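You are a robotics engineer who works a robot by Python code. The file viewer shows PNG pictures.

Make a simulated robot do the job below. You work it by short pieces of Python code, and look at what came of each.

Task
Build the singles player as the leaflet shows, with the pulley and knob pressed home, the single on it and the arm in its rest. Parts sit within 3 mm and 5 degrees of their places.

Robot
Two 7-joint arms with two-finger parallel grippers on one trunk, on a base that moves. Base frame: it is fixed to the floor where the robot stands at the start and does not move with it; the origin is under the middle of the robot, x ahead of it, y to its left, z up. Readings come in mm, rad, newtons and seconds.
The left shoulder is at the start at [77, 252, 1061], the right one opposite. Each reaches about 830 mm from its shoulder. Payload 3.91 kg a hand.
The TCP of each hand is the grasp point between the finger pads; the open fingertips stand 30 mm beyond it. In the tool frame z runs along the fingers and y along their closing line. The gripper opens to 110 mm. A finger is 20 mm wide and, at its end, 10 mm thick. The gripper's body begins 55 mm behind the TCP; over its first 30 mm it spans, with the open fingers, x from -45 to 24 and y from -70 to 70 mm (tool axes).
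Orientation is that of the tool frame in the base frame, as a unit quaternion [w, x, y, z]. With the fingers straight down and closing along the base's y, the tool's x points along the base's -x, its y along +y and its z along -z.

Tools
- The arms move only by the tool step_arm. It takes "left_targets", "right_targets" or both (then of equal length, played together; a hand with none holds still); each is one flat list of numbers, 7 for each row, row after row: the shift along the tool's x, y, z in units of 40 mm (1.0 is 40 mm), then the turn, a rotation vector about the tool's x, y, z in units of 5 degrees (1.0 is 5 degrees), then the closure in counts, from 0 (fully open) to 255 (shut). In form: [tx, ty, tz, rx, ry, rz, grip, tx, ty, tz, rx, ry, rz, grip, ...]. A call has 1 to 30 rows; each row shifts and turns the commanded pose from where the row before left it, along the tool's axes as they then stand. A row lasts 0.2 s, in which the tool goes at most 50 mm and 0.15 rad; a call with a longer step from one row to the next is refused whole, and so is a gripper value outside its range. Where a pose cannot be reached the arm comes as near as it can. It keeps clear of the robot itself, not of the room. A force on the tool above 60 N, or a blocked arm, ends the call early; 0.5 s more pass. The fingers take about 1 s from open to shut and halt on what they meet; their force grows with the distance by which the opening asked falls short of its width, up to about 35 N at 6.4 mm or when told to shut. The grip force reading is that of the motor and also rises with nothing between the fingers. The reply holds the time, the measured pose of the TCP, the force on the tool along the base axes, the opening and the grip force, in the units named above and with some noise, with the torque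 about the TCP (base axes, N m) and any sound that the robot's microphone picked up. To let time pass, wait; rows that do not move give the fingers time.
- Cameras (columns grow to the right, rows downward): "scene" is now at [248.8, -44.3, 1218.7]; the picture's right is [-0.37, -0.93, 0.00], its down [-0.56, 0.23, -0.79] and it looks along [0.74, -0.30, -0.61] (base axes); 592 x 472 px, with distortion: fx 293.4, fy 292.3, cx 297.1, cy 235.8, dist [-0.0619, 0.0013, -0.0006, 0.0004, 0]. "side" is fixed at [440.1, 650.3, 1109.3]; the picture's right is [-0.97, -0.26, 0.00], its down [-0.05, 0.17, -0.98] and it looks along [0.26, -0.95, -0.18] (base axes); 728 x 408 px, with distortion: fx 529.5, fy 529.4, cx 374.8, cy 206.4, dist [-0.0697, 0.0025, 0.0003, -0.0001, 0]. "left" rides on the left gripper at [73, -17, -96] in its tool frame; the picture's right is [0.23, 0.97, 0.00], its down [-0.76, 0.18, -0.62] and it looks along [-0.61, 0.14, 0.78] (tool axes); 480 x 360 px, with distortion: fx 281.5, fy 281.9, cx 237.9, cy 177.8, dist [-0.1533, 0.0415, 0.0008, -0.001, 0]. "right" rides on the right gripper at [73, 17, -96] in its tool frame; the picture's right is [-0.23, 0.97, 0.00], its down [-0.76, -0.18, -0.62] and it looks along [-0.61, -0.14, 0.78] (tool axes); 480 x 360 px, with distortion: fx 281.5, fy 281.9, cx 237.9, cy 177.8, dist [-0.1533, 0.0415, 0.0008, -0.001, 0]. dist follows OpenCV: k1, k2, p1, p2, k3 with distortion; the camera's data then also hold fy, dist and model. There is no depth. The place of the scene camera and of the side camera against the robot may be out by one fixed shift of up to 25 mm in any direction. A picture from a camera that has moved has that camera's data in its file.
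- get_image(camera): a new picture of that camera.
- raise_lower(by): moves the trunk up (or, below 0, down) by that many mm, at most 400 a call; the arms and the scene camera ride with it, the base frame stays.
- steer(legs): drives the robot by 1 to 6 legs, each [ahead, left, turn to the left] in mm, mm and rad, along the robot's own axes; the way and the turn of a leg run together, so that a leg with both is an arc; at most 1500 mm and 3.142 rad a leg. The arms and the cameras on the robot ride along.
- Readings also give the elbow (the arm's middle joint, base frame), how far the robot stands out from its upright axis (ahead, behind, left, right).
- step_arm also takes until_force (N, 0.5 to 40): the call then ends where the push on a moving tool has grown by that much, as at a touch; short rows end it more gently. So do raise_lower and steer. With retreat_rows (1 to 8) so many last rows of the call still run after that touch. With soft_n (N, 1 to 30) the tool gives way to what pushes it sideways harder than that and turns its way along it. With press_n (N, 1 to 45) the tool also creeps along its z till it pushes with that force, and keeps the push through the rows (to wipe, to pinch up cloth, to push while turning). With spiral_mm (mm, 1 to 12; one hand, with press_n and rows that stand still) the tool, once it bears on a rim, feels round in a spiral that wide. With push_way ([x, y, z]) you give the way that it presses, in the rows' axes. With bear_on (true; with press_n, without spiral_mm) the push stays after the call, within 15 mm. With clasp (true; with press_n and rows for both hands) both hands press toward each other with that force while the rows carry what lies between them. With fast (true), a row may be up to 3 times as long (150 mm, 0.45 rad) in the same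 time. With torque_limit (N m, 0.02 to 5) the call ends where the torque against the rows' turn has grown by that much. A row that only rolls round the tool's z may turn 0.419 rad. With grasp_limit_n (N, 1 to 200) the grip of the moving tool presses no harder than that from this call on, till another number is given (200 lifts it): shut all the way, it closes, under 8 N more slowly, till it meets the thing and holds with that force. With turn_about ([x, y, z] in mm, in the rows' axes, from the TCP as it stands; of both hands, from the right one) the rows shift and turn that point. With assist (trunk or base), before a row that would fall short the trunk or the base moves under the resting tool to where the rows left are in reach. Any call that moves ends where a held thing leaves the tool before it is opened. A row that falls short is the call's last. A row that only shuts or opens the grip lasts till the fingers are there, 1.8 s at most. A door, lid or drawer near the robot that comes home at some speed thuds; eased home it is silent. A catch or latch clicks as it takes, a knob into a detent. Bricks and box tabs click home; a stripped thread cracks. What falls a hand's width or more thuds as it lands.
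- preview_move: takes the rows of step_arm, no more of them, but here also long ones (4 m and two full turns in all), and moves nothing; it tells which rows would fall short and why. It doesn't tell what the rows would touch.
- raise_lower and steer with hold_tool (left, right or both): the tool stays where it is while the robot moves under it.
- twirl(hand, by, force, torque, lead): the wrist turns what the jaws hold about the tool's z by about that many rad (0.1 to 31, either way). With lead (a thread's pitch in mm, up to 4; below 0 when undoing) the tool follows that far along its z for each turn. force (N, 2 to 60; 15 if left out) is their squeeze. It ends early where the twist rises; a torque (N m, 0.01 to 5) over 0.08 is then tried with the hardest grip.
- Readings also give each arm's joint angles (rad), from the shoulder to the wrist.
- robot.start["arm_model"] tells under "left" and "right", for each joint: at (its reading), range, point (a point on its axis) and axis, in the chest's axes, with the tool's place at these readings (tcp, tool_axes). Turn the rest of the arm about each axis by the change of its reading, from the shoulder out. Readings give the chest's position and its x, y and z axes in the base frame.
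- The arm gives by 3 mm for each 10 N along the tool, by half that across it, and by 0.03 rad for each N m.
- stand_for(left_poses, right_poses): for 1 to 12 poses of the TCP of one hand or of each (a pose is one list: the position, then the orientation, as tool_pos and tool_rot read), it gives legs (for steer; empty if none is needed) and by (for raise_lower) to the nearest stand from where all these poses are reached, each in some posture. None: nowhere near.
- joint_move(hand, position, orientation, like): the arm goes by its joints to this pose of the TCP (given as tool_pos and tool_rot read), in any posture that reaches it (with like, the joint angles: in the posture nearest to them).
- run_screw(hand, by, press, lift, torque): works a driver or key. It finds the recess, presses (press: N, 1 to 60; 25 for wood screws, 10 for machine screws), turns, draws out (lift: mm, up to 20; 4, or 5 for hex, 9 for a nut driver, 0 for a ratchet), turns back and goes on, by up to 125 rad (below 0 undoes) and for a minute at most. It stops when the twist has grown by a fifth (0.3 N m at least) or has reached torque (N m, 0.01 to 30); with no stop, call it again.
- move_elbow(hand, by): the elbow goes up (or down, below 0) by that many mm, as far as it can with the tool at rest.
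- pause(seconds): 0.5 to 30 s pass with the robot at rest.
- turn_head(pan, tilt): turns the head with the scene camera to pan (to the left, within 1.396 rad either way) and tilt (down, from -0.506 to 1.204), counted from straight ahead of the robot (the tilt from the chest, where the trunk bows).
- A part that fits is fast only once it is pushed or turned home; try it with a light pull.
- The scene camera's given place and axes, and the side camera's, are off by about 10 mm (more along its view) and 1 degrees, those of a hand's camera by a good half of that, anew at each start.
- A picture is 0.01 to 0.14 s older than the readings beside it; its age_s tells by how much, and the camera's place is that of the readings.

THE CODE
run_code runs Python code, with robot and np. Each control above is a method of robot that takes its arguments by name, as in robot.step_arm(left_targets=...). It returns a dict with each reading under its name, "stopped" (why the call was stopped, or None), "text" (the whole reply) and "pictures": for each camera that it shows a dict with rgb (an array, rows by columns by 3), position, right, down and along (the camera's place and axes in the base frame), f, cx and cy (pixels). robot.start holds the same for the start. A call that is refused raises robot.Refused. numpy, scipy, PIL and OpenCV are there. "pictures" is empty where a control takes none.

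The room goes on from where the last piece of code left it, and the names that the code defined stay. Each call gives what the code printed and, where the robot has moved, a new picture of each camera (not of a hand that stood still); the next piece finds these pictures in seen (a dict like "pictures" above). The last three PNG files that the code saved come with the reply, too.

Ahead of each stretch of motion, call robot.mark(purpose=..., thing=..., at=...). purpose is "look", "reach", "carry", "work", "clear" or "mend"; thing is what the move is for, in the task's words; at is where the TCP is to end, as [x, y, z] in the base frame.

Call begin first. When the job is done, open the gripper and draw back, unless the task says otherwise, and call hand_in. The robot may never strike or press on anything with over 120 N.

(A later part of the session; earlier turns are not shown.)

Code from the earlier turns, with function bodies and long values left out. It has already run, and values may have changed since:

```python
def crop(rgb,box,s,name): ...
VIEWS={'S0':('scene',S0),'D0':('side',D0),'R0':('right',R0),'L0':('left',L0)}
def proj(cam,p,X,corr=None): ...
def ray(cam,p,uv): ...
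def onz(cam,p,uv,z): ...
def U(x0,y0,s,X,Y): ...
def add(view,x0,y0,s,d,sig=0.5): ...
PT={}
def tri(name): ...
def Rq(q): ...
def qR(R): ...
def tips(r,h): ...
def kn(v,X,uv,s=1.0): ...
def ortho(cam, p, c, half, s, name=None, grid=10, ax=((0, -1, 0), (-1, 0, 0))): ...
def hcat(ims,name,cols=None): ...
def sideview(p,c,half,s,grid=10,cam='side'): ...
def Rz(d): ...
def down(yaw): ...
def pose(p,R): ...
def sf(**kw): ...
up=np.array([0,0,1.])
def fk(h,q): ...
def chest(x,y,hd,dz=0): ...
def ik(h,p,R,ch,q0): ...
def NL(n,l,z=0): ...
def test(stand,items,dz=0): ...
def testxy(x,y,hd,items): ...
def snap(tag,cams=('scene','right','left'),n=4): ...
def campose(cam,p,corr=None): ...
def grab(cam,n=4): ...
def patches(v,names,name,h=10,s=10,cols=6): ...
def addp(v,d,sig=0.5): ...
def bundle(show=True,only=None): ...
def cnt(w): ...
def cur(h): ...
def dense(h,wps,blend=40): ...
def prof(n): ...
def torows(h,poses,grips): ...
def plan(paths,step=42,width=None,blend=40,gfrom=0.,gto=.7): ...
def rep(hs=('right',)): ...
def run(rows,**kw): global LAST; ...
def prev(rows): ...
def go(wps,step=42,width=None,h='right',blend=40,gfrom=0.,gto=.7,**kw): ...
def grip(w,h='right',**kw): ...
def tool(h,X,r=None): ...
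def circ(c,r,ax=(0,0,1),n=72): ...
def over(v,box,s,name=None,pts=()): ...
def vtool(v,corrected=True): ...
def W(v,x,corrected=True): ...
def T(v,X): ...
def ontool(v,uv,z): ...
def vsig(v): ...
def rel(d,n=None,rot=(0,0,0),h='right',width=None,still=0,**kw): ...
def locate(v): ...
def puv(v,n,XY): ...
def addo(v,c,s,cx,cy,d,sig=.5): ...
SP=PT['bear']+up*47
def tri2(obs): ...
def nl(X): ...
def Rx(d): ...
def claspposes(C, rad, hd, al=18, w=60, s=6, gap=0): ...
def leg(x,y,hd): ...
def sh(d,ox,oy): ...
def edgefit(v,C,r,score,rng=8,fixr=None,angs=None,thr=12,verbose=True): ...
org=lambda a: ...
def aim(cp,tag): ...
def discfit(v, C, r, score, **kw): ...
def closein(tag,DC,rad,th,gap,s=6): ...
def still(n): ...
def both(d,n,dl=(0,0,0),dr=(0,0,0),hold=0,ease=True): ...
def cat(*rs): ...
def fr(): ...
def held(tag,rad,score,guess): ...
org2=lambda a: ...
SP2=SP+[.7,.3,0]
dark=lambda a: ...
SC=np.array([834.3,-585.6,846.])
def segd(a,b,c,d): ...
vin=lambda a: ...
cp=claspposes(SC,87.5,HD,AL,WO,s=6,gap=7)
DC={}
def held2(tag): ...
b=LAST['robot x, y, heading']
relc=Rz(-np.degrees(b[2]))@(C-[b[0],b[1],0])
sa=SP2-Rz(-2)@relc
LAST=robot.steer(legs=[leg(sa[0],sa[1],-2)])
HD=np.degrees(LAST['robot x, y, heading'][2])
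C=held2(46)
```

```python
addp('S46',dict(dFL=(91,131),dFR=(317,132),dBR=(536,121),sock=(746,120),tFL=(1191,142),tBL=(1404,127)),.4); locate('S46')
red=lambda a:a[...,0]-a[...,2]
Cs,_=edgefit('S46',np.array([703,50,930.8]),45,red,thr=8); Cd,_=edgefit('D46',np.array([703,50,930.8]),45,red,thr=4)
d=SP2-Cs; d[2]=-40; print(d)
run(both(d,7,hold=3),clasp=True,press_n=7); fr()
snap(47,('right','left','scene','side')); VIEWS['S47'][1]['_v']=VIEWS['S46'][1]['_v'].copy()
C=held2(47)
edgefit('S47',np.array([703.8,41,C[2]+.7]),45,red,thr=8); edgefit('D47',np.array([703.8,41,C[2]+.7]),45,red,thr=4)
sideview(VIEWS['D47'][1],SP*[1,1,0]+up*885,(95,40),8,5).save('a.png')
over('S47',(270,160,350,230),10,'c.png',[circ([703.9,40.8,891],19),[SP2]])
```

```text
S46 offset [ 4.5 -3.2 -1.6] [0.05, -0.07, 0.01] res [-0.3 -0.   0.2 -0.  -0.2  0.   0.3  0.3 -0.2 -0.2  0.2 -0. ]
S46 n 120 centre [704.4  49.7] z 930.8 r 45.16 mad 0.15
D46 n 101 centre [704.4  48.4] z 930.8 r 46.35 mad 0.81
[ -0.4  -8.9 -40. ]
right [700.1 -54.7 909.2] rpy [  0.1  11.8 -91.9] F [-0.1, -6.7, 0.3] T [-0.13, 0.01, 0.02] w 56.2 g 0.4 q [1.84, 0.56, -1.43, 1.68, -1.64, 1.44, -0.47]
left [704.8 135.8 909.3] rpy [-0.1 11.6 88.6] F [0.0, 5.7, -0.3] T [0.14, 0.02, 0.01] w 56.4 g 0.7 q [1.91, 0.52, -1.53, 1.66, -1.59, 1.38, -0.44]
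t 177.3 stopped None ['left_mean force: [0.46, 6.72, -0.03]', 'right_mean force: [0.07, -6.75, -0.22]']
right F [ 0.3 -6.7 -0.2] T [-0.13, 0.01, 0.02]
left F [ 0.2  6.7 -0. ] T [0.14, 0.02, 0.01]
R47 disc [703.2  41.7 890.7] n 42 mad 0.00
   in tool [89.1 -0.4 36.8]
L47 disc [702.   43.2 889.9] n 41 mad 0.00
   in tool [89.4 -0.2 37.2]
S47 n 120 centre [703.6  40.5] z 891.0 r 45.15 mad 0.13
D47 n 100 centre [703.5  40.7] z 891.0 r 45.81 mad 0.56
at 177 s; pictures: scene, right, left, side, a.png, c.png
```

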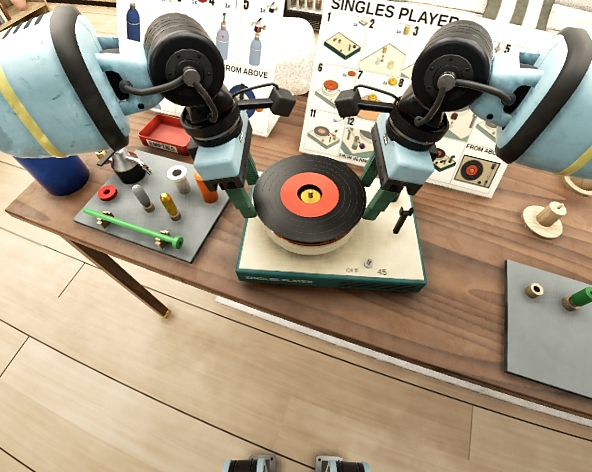

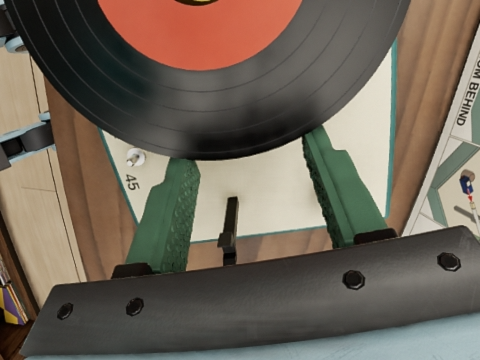

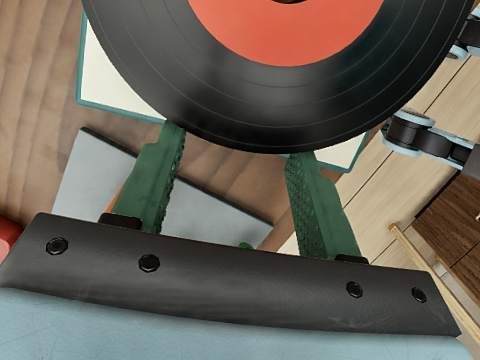

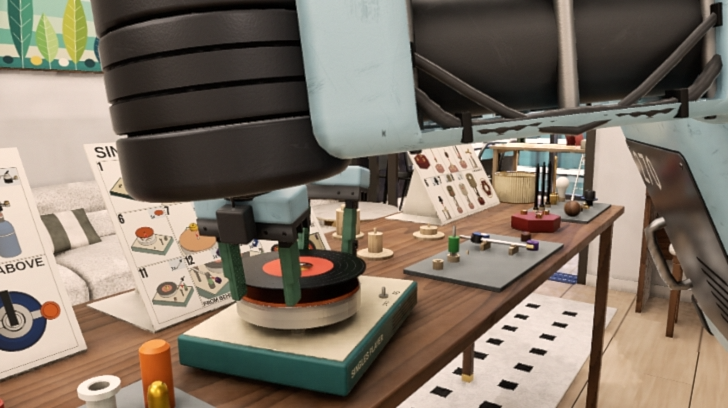

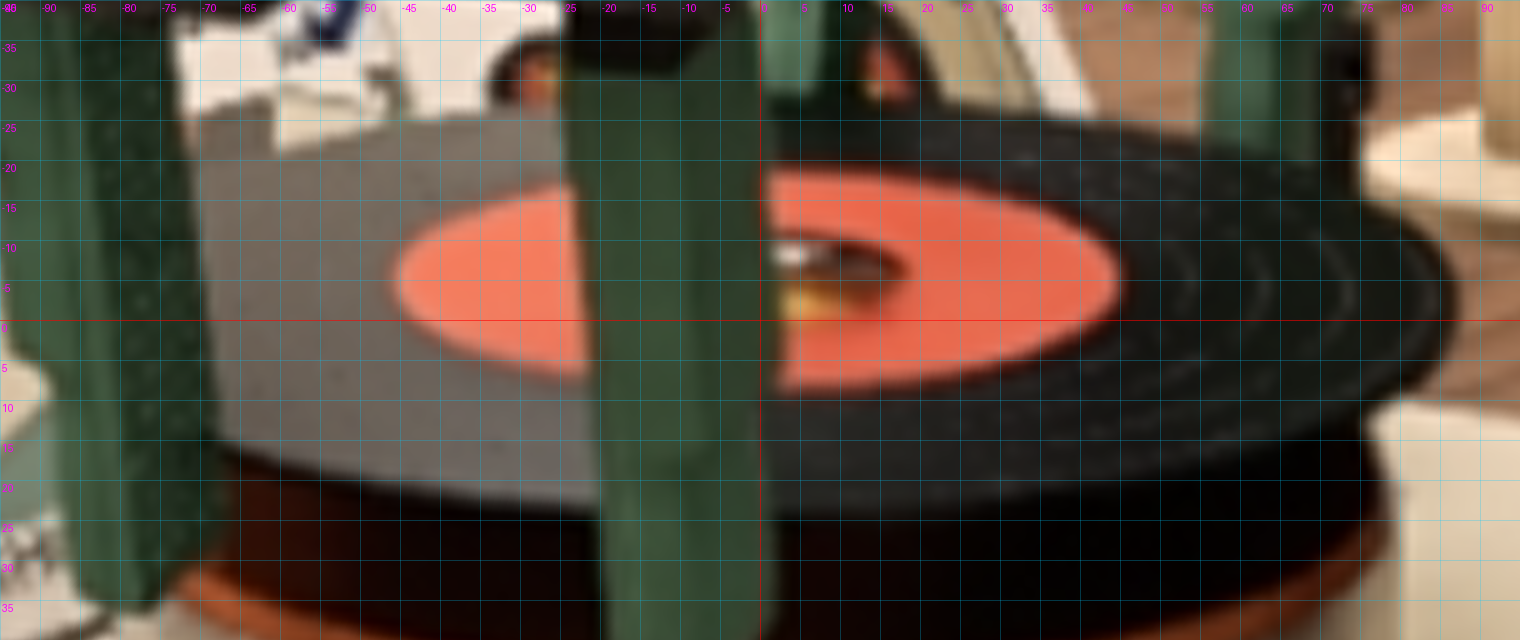

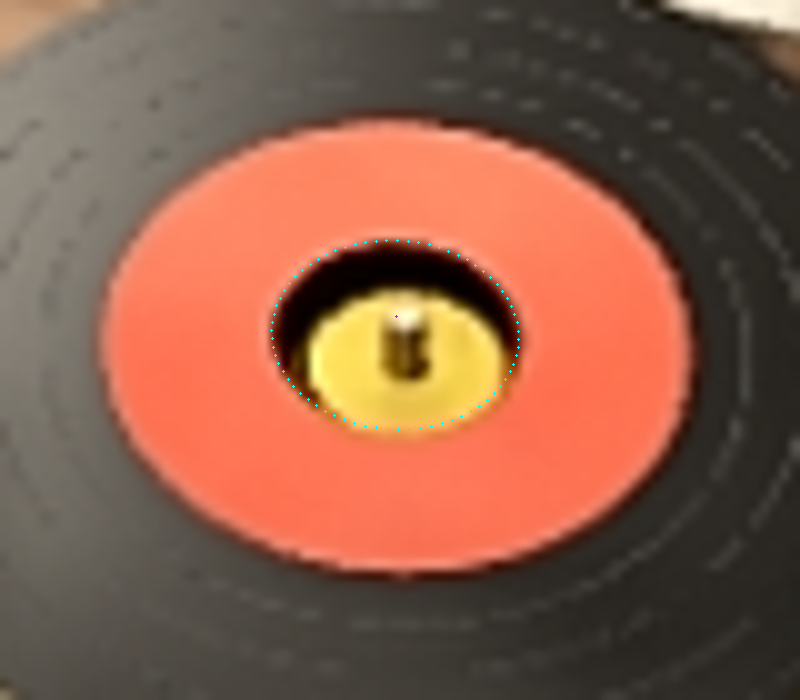

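```python
run(cat(both([.6,-1.0,-6],2,ease=False),both([0,0,-14.5],7,hold=2,ease=False)),clasp=True,press_n=6); fr()
snap(48,('right','left','scene','side')); VIEWS['S48'][1]['_v']=VIEWS['S46'][1]['_v'].copy()
C=held2(48)
sideview(VIEWS['D48'][1],SP*[1,1,0]+up*870,(95,40),8,5).save('a.png')
over('S48',(270,165,350,235),10,'c.png')
```

```text
right [700.3 -54.4 889.6] rpy [  0.1  11.8 -91.9] F [-0.4, -6.1, -0.4] T [-0.12, 0.03, -0.03] w 56.2 g 0.6 q [1.81, 0.56, -1.44, 1.67, -1.67, 1.41, -0.48]
left [706.1 134.7 889.3] rpy [-0.1 11.8 88.4] F [-0.2, 7.1, -1.0] T [0.12, -0.03, 0.01] w 56.4 g 0.3 q [1.88, 0.51, -1.54, 1.65, -1.62, 1.35, -0.44]
t 179.7 stopped None ['left_mean force: [0.15, 6.88, -0.23]', 'right_mean force: [0.22, -6.75, -0.1]']
right F [ 0.4 -6.7 -0.1] T [-0.12, 0.03, -0.03]
left F [-0.1  6.9 -0.2] T [0.12, -0.03, 0.01]
R48 disc [702.2  40.3 869.2] n 42 mad 0.00
   in tool [89.1 -0.4 36.9]
L48 disc [701.5  40.9 870.2] n 41 mad 0.00
   in tool [89.4 -0.2 37.3]
at 180 s; pictures: scene, right, left, side, a.png, c.png
```

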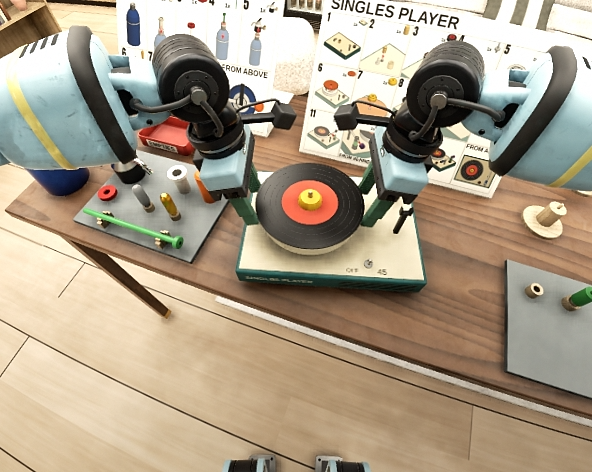

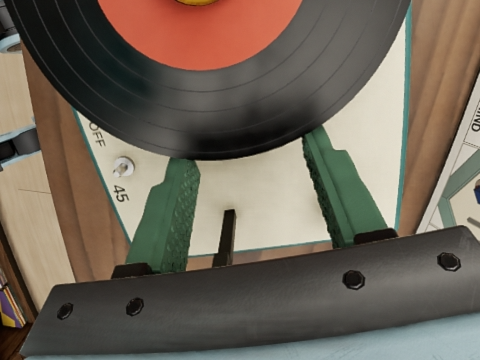

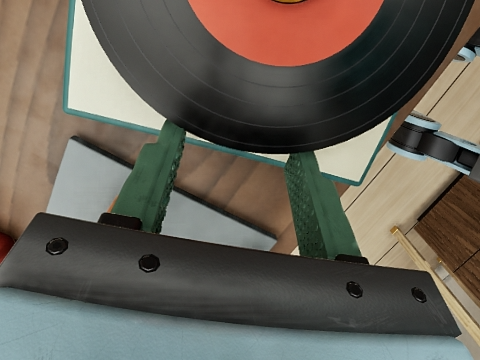

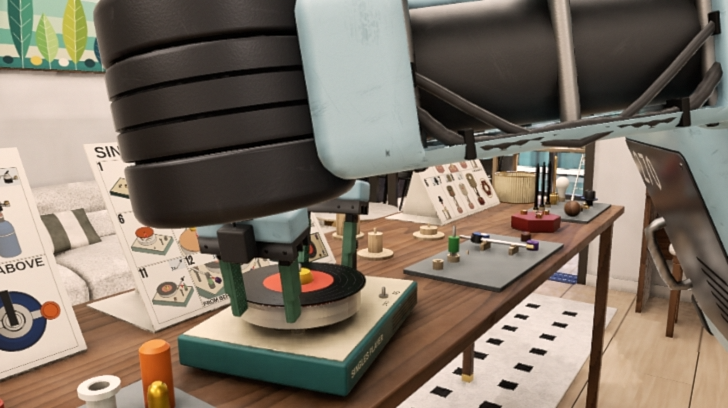

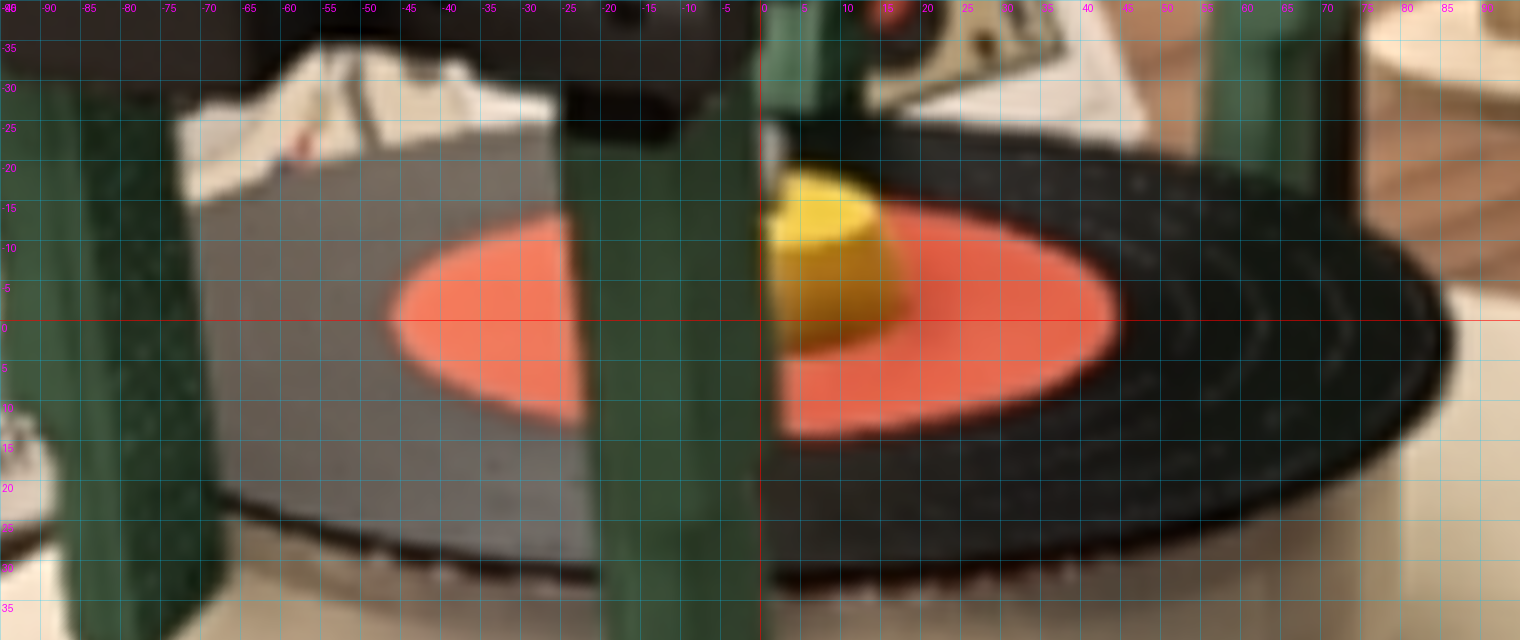

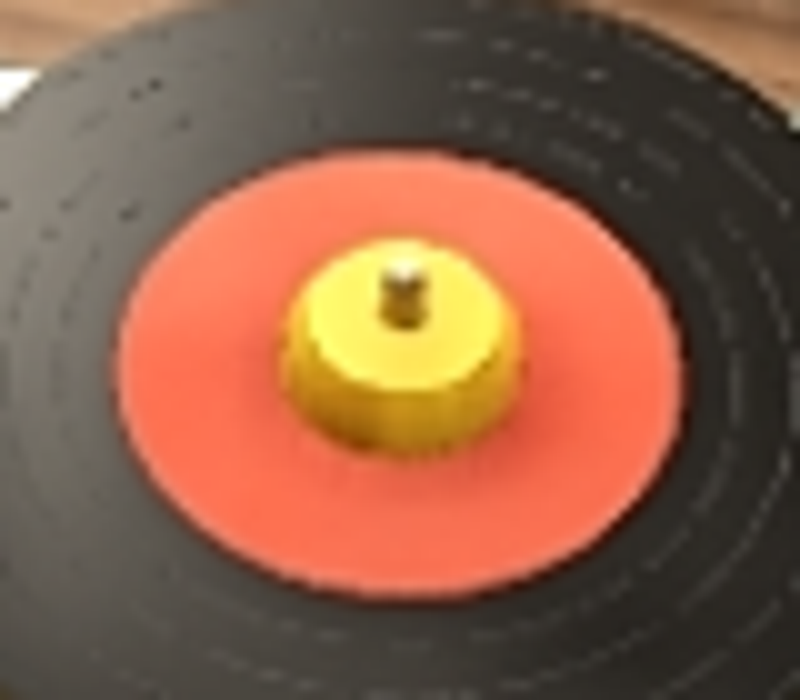

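```python
Lf=Rz(HD)@[0,1,0]
robot.mark(purpose='clear',thing='single',at=(cur('right')[0]-10*Lf+up*60).tolist())
run(both([0,0,0],4,dl=10*Lf,dr=-10*Lf))
p,R=cur('right'); pl,Rl=cur('left')
tg=PT['knob']*[1,1,0]+up*858
robot.mark(purpose='reach',thing='knob',at=(tg-up*38).tolist())
rows=plan({'right':[(p+up*105,R),(np.array([540,-400,985]),down(-90)),(tg+up*80,down(-90)),(tg,down(-90))],'left':[(pl+up*70+Lf*10,Rl),(pl+up*190+Lf*130,Rl)]},width={'right':42},blend=50,gfrom=.15)
prev(rows); run(rows)
LAST=robot.pause(seconds=0.5)
snap(49,('right','side','scene'))
patches('R49',['knob','pur','cFL','cFR','cBL','cBR','tBR','hub'],'a.png',h=25,s=7,cols=4)
sideview(VIEWS['D49'][1],SP*[1,1,0]+up*860,(95,55),8,5).save('b.png')
```

```text
right [700.9 -63.9 890.1] rpy [ -0.   12.2 -91.6] F [0.5, -0.8, -0.2] T [0.05, 0.02, 0.0] w 56.2 g 0.0 q [1.8, 0.59, -1.44, 1.68, -1.66, 1.41, -0.5]
left [706.2 143.  888.5] rpy [ 0.  12.  88.5] F [0.5, -0.6, -0.2] T [0.02, 0.05, 0.03] w 56.0 g 0.0 q [1.88, 0.53, -1.54, 1.66, -1.62, 1.34, -0.46]
t 181.0 stopped None []
22 rows: every row is in reach
right [ 400.5 -606.3  861. ] rpy [  0.1  -0.2 -90. ] F [-0.1, -0.1, 0.1] T [0.04, 0.02, 0.01] w 41.3 g 0.0 q [1.82, 1.97, -1.72, 1.76, -1.55, 1.22, -1.83]
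left [ 708.9  271.6 1079.8] rpy [ 0.  12.  88.5] F [0.0, -0.6, -0.1] T [0.01, -0.02, 0.01] w 56.0 g 0.1 q [2.15, 0.8, -1.35, 1.67, -1.32, 1.7, -0.65]
t 185.7 stopped None []
at 186 s; pictures: scene, right, left, side, a.png, b.png
```

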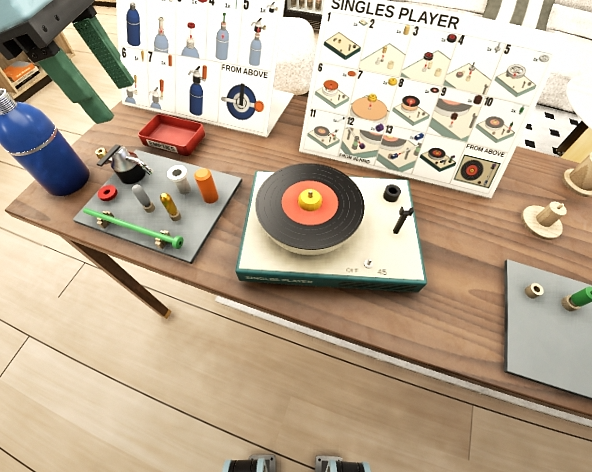

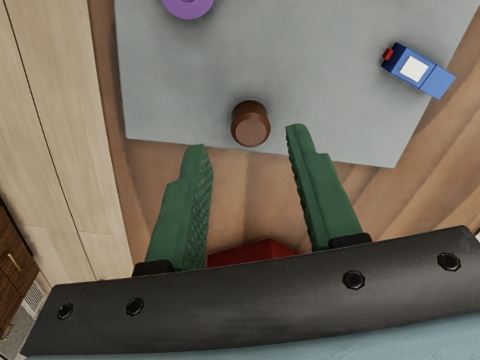

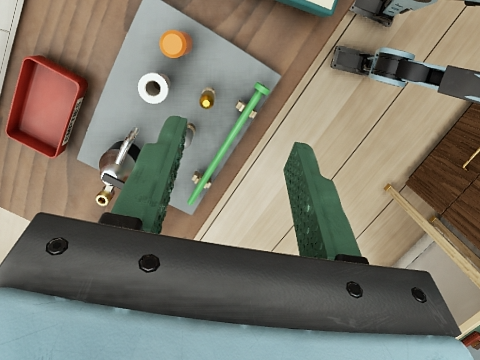

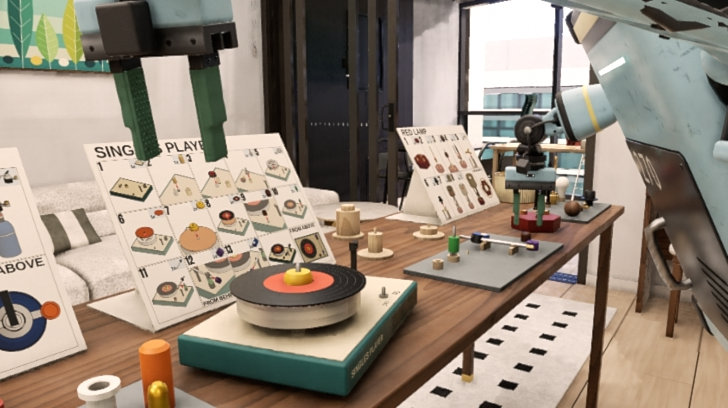

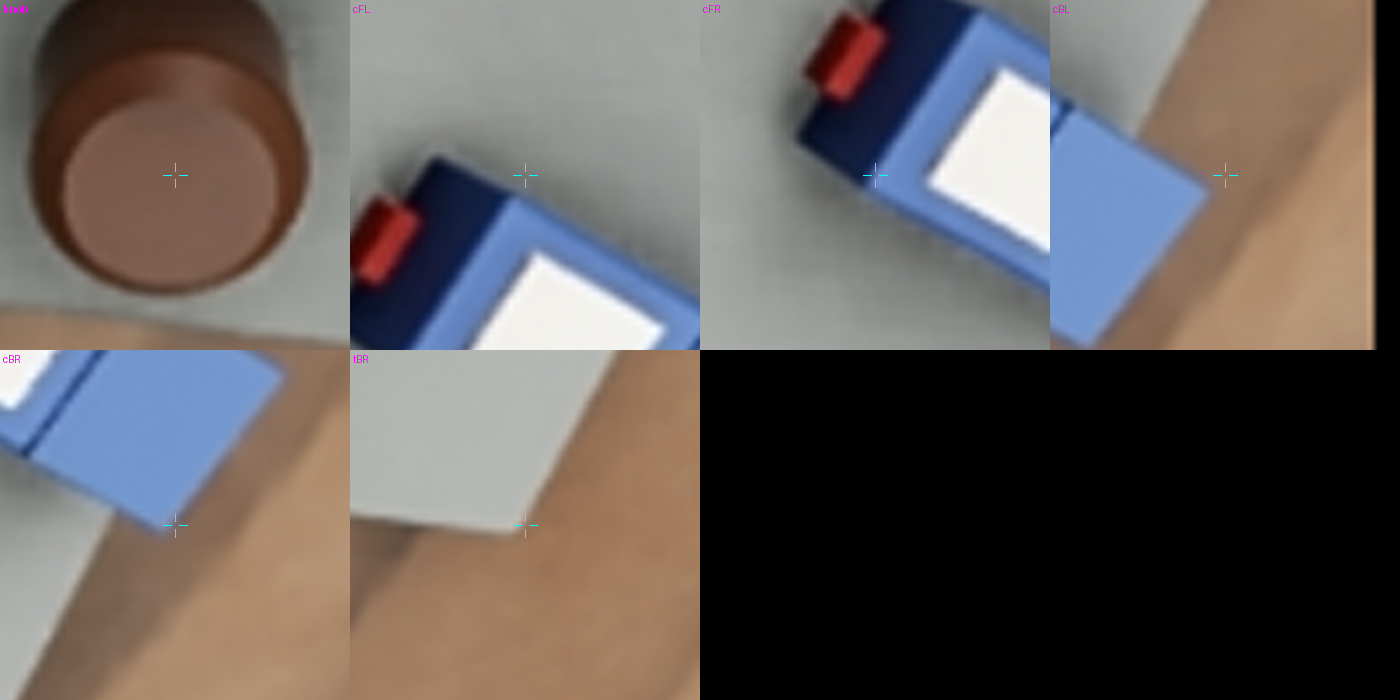

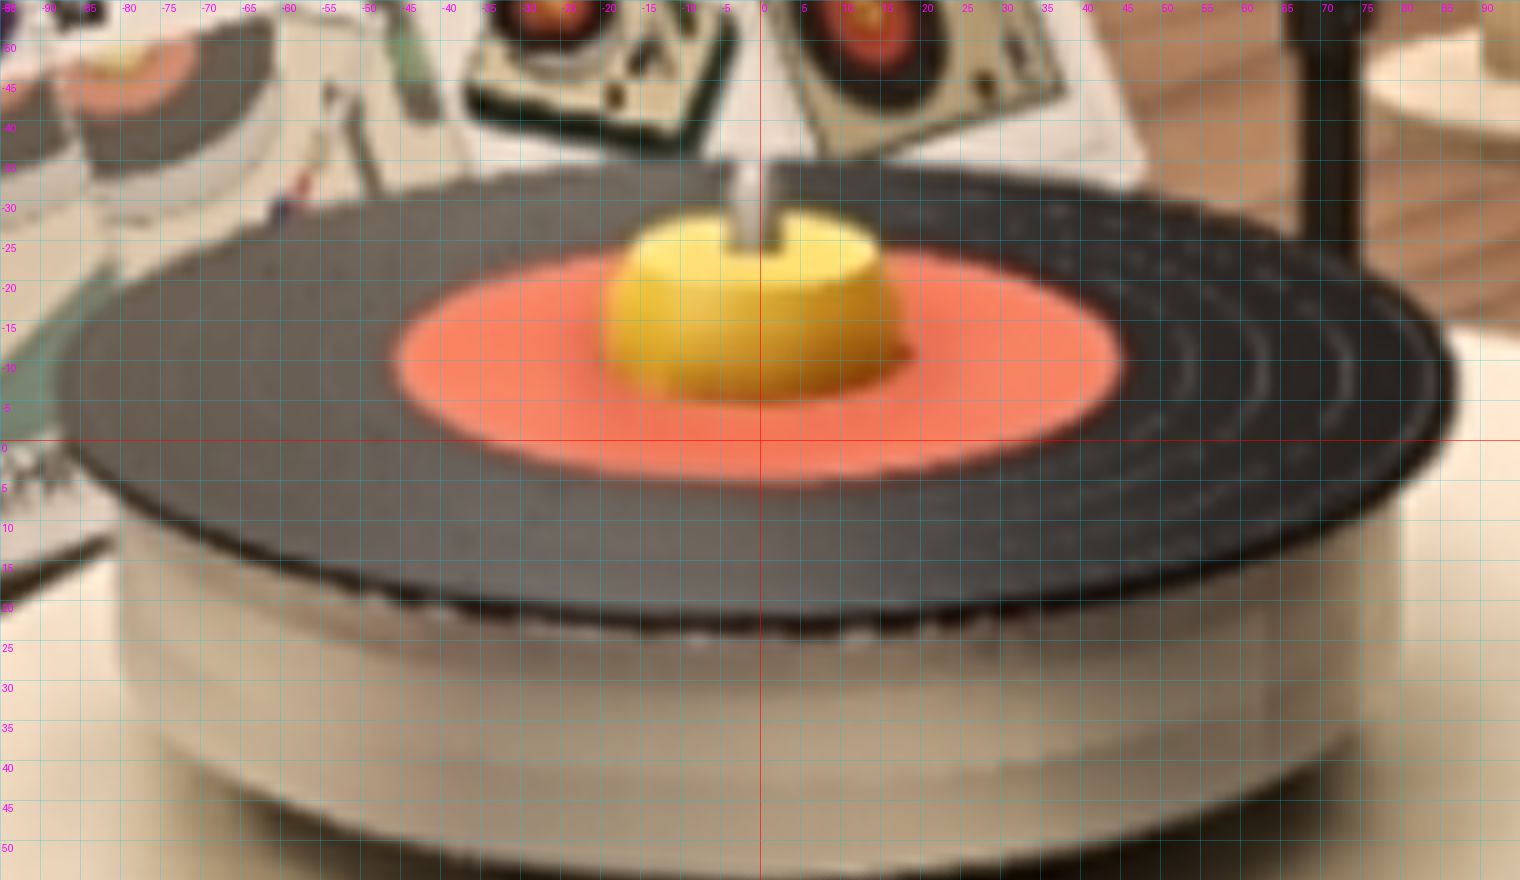

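```python
addp('R49',dict(knob=(170,193),cFL=(514,195),cFR=(865,188),cBL=(1212,194),cBR=(162,536),tBR=(515,537)),.4); locate('R49')
print(T('R49',PT['knob']),vtool('R49')[0])
p,R=cur('right'); tp,_=vtool('R49')
go([(p+(PT['knob']+up*15-tp),down(-90))],step=12,until_force=6)
grip(0,grasp_limit_n=200)
snap(50,('right',)); VIEWS['R50'][1]['_v']=VIEWS['R49'][1]['_v'].copy(); print(T('R50',PT['knob']))
patches('R50',['knob','cFL','cFR','cBL','cBR','tBR'],'a.png',h=30,s=6,cols=4)
```

```text
R49 offset [ 0.5  1.3 -0. ] [0.02, -0.11, 0.0] res [-0.1 -0.3 -0.1 -0.2 -0.1  0.6 -0.  -0.4  0.2  0.5  0.2 -0.2]
[-1.7  2.2 51.8] [ 400.6 -603.2  857.9]
right [ 402.7 -606.1  819.7] rpy [  0.1   0.4 -90. ] F [0.0, -0.1, 0.1] T [-0.04, -0.01, -0.02] w 41.3 g 0.0 q [1.82, 1.92, -1.83, 1.7, -1.55, 1.11, -1.83]
t 188.4 stopped None []
right [ 402.7 -605.9  819.8] rpy [  0.1   0.4 -90. ] F [-0.1, -0.2, 0.2] T [-0.07, 0.02, 0.01] w 22.0 g 34.8 q [1.82, 1.92, -1.83, 1.7, -1.55, 1.11, -1.83]
t 188.9 stopped None ['left_mean force: [0.16, -0.06, 0.1]', 'right_mean force: [-0.04, -0.3, 0.44]']
[-1.7 -0.3 14.2]
at 189 s; pictures: scene, right, side, a.png
```

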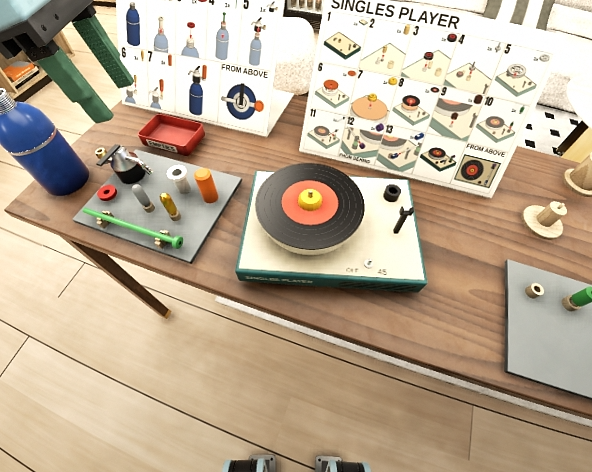

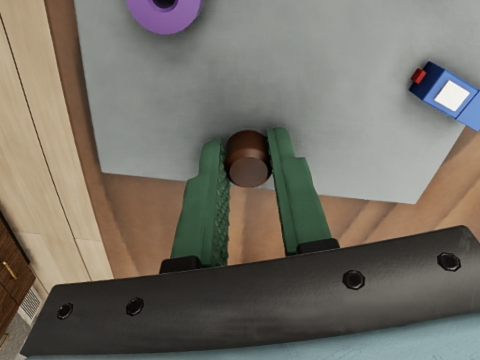

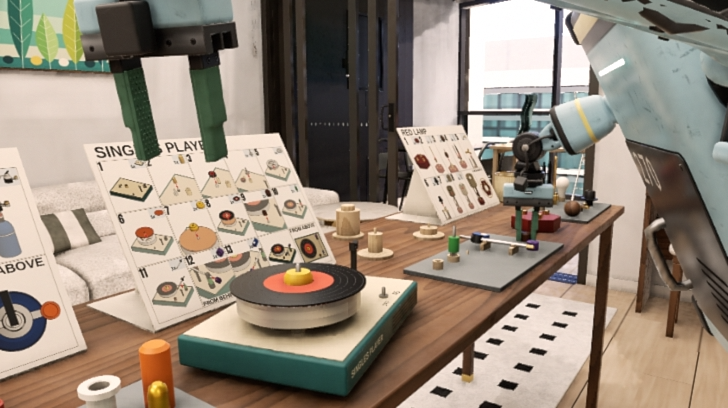

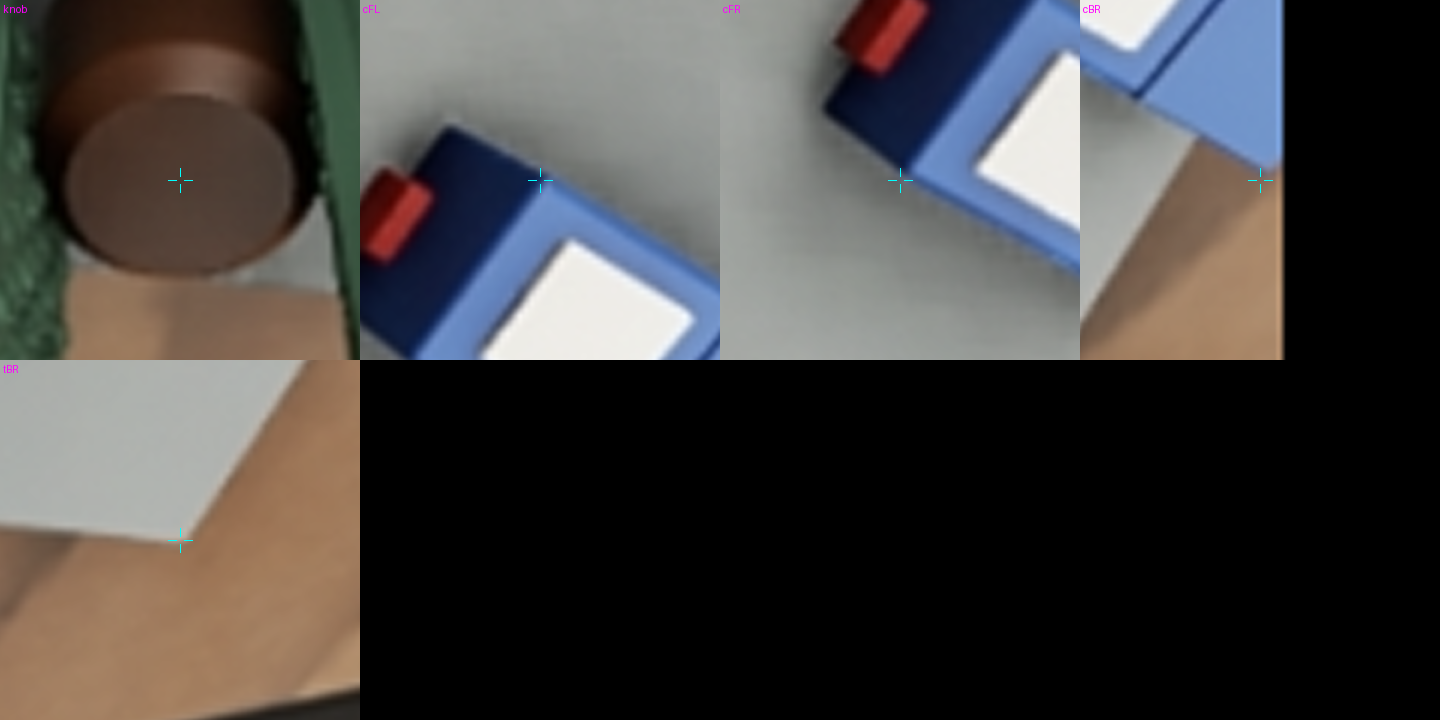

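```python
addp('R50',dict(cFL=(549,176),cFR=(907,176),tBR=(185,543),knob=(180,182)),.4); locate('R50')
top=ontool('R50',puv('R50','knob',(180,182)),T('R50',PT['knob'])[2]); off=top+[0,0,20]; print(top)
Rp=down(-3); tgt=PT['ktip']+up*25-Rp@off
robot.mark(purpose='carry',thing='knob',at=(tgt-up*37).tolist())
p,R=cur('right')
rows=plan({'right':[(p+up*140,R),([560,-340,975],down(-45)),([tgt[0]-12,tgt[1]-12,972],down(-6)),(tgt,Rp)]},blend=55)
prev(rows); run(rows)
LAST=robot.pause(seconds=0.5); print(tgt)
snap(51,('right','side','scene'))
patches('R51',['ktip','dFR','sock','dBR','sp','restb'],'a.png',h=25,s=7,cols=4)
over('R51',(190,80,310,200),7,'b.png',[circ(W('R51',top),8.8),circ(W('R51',off),11.5)])
sideview(VIEWS['D51'][1],PT['ktip']+up*10,(45,35),9,5).save('c.png')
```

```text
R50 offset [ 0.6  0.7 -0.8] [0.05, -0.06, -0.03] res [-0.1 -0.2 -0.  -0.   0.1  0.3  0.1 -0.2]
[-1.3 -0.2 13.4]
22 rows: every row is in reach
right [612.1 -50.5 898.3] rpy [-0.5  0.1 -3. ] F [0.8, 0.0, -0.5] T [0.01, 0.01, -0.01] w 22.0 g 35.1 q [1.84, 0.56, -1.5, 1.98, -1.73, 1.61, -1.7]
t 193.7 stopped None []
[611.8 -50.3 898.8]
at 194 s; pictures: scene, right, side, a.png, b.png, c.png
```

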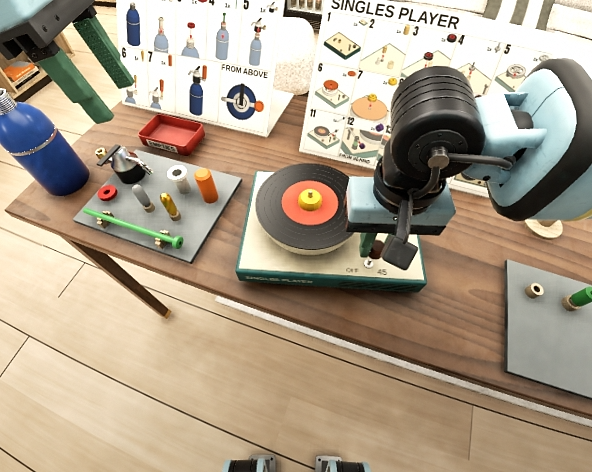

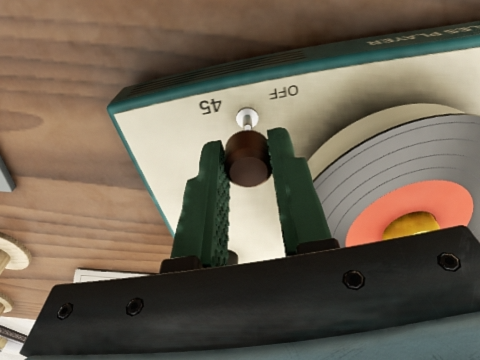

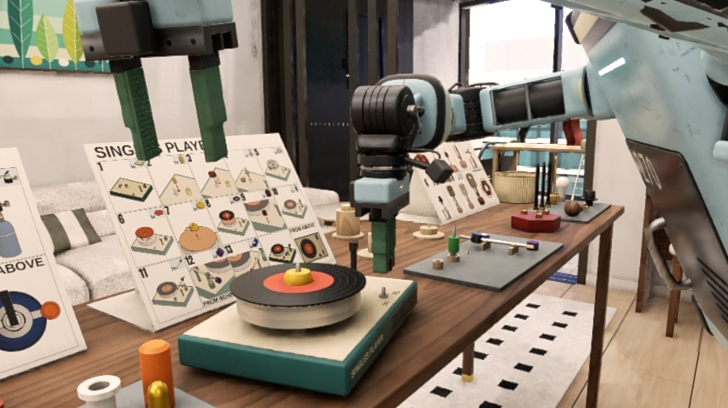

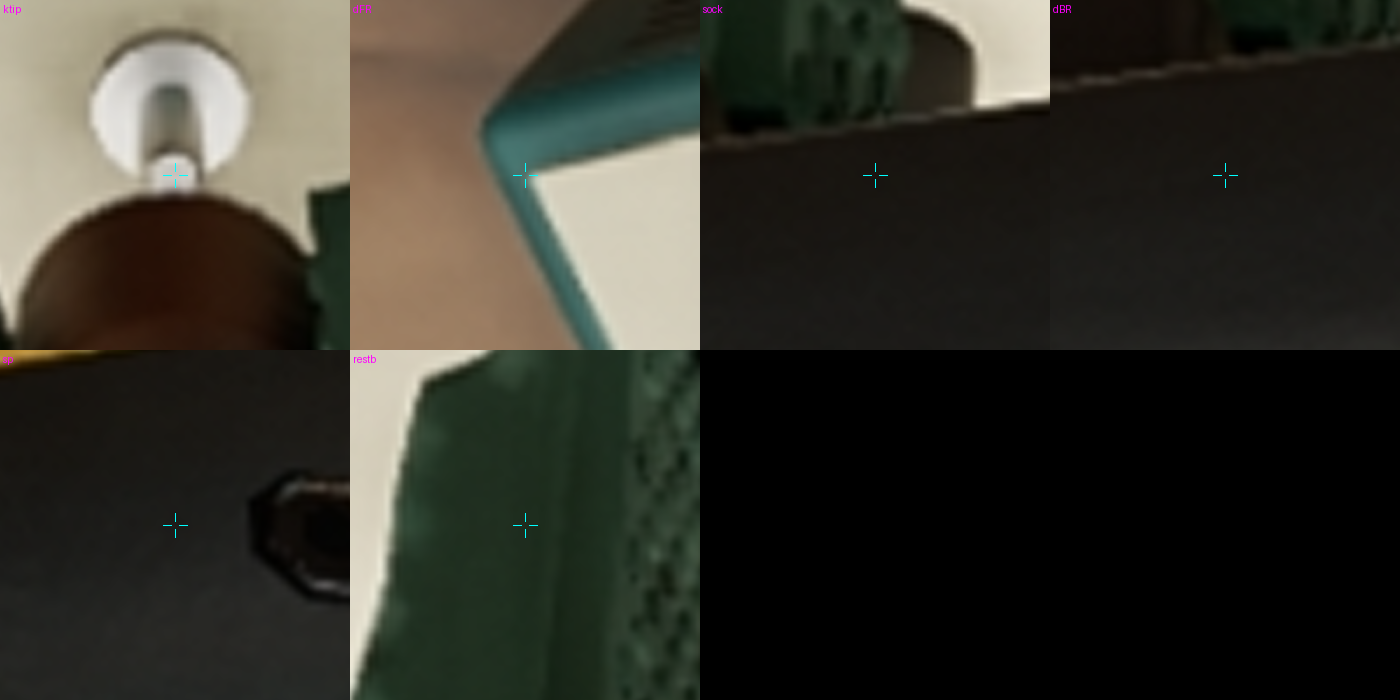

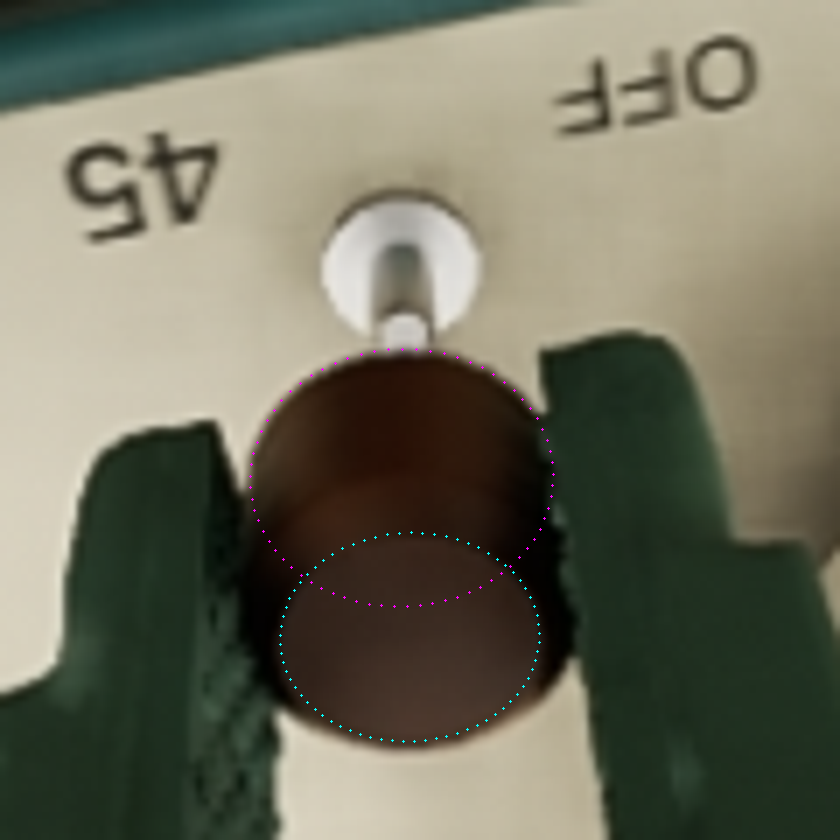

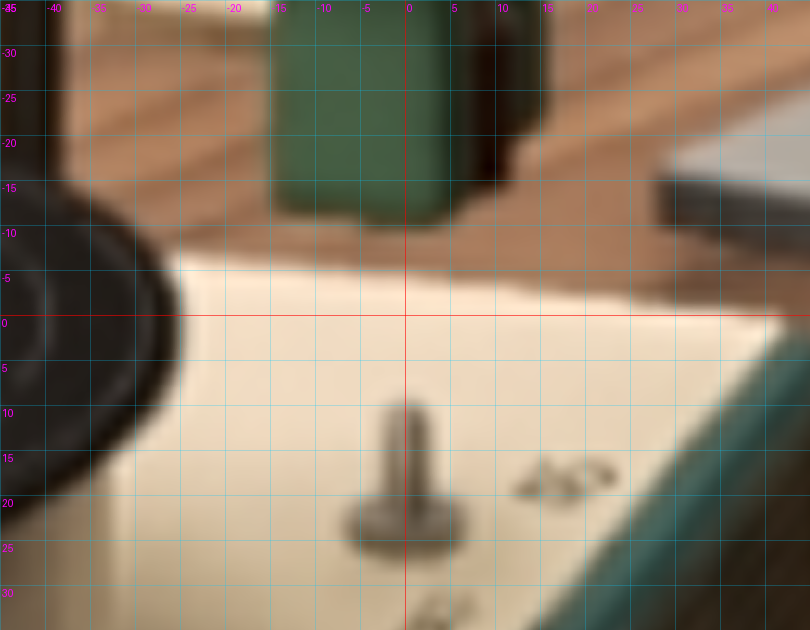

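```python
addp('R51',dict(ktip=(174,174),dFR=(529,176)),.4); locate('R51')
d=T('R51',PT['ktip'])-off; print(d,vtool('R51')[0])
rel([d[0],d[1],d[2]-5],n=3,still=1)
snap(52,('right','side')); VIEWS['R52'][1]['_v']=VIEWS['R51'][1]['_v'].copy(); print(T('R52',PT['ktip'])-off)
KB=PT['ktip']-up*12.5
hcat([over('R51',(210,90,290,170),8,pts=[circ(KB,7)]),over('R52',(210,90,290,170),8,pts=[circ(KB,7),circ(W('R52',off)*[1,1,0]+KB*up,7)])],'b.png')
sideview(VIEWS['D52'][1],PT['ktip']+up*5,(45,35),9,5).save('c.png')
```

```text
R51 offset [-0.3  0.2  0.8] [0.01, 0.0, -0.03] res [ 0.   0.1 -0.  -0.1]
[-0.7  0.8 25.3] [611.1 -50.7 899.1]
right [614.  -48.8 879. ] rpy [-0.5  0.1 -3. ] F [0.0, 1.3, 0.6] T [0.05, 0.0, -0.01] w 22.0 g 34.5 q [1.81, 0.55, -1.52, 1.96, -1.77, 1.59, -1.71]
t 195.2 stopped None []
[ 2.5 -1.3  6.3]
at 195 s; pictures: scene, right, side, b.png, c.png
```

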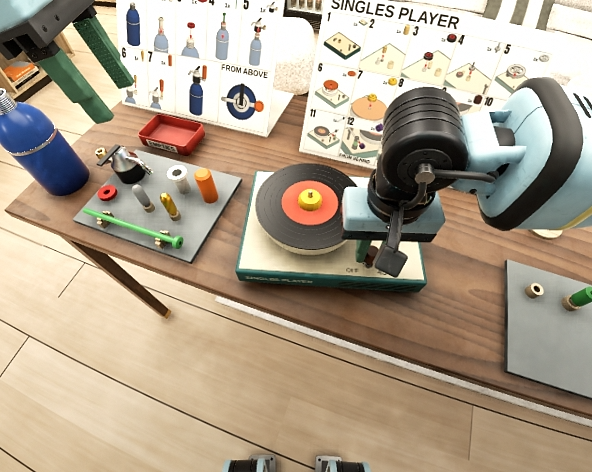

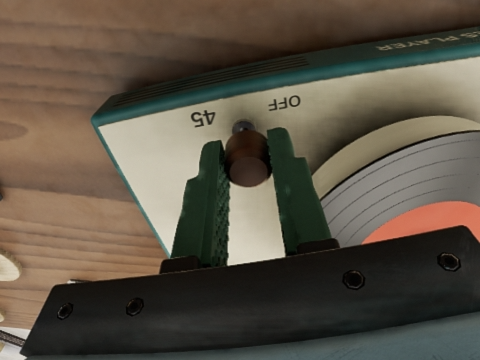

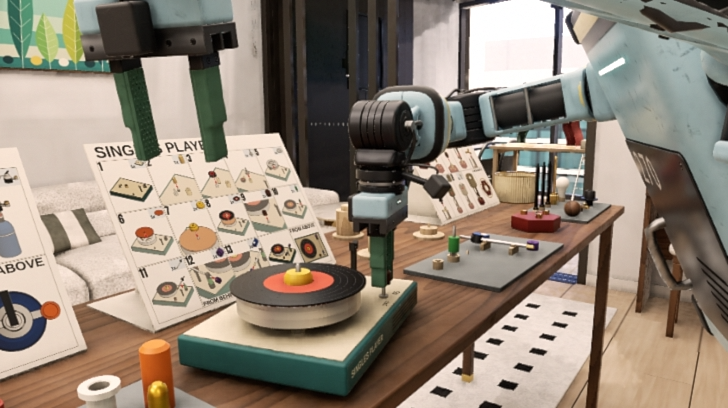

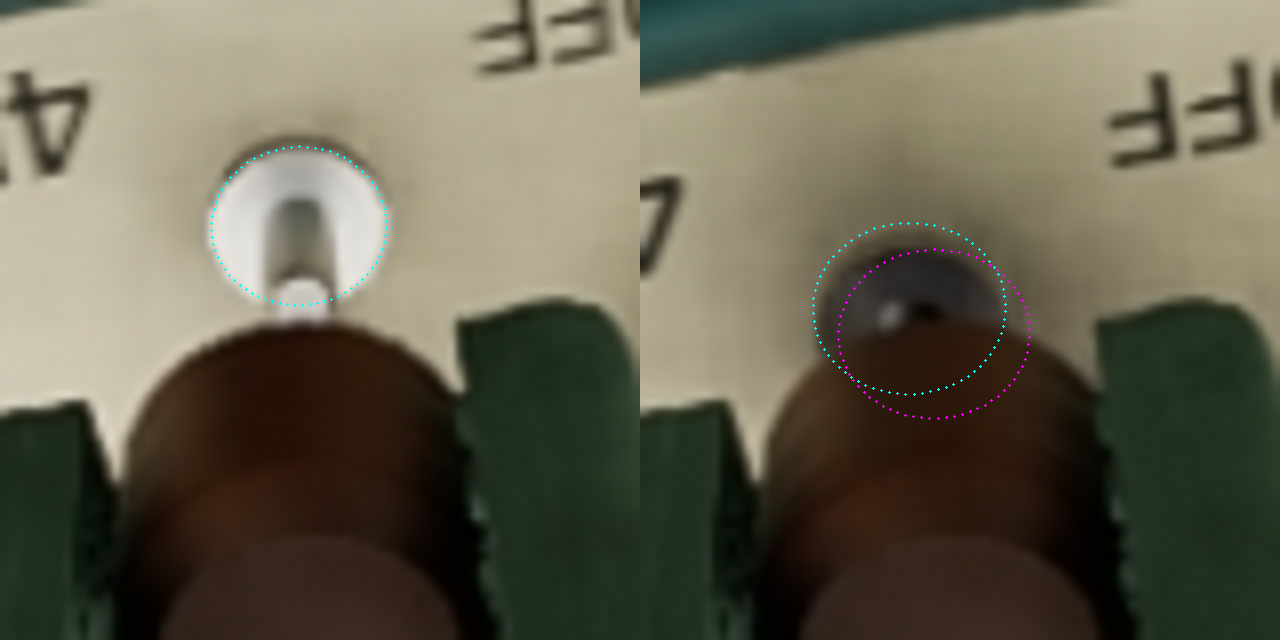

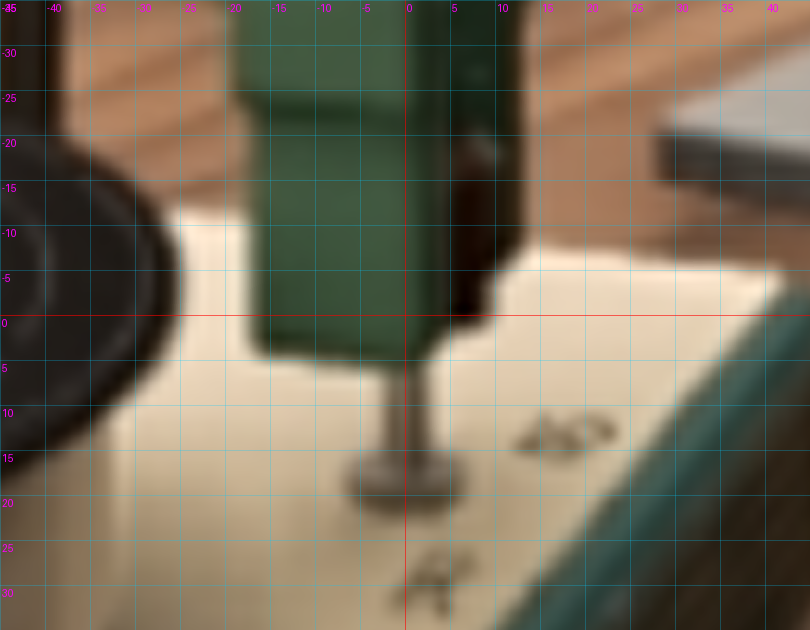

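```python
robot.mark(purpose='work',thing='knob',at=[612,-50.4,861.5])
rel([1.2,-1.5,1],n=1,still=1)
rel([0,0,0],n=9,press_n=22,spiral_mm=3)
snap(53,('right','side'))
hcat([over('R53',(200,100,300,200),7),sideview(VIEWS['D53'][1],PT['ktip']+up*0,(39,39),9,5)],'a.png')
```

```text
right [613.  -50.2 876. ] rpy [-0.5  0.1 -3. ] F [0.1, 0.1, -0.4] T [0.01, 0.0, 0.02] w 22.0 g 35.2 q [1.81, 0.56, -1.52, 1.97, -1.78, 1.58, -1.71]
t 195.8 stopped None []
right [612.2 -50.6 861.8] rpy [-0.2  0.7 -3.1] F [-2.0, -0.5, -0.1] T [0.0, -0.03, -0.01] w 22.0 g 35.1 q [1.78, 0.55, -1.54, 1.95, -1.8, 1.56, -1.72]
t 198.4 stopped stopped in row 9 (right hand): it sank and bears again, or is held from two sides; the commanded pose is now the measured one ['left_mean force: [-0.2, -0.07, -0.03]', 'right_mean force: [-0.92, -0.4, 3.96]', 'the right tool went since the first touch: [-0.2, -0.1, -0.8]', 'heard: snap', 'stopped in row 9 (right hand): it sank and bears again, or is held from two sides; the commanded pose is now the measured one']
at 198 s; pictures: scene, right, side, a.png
```

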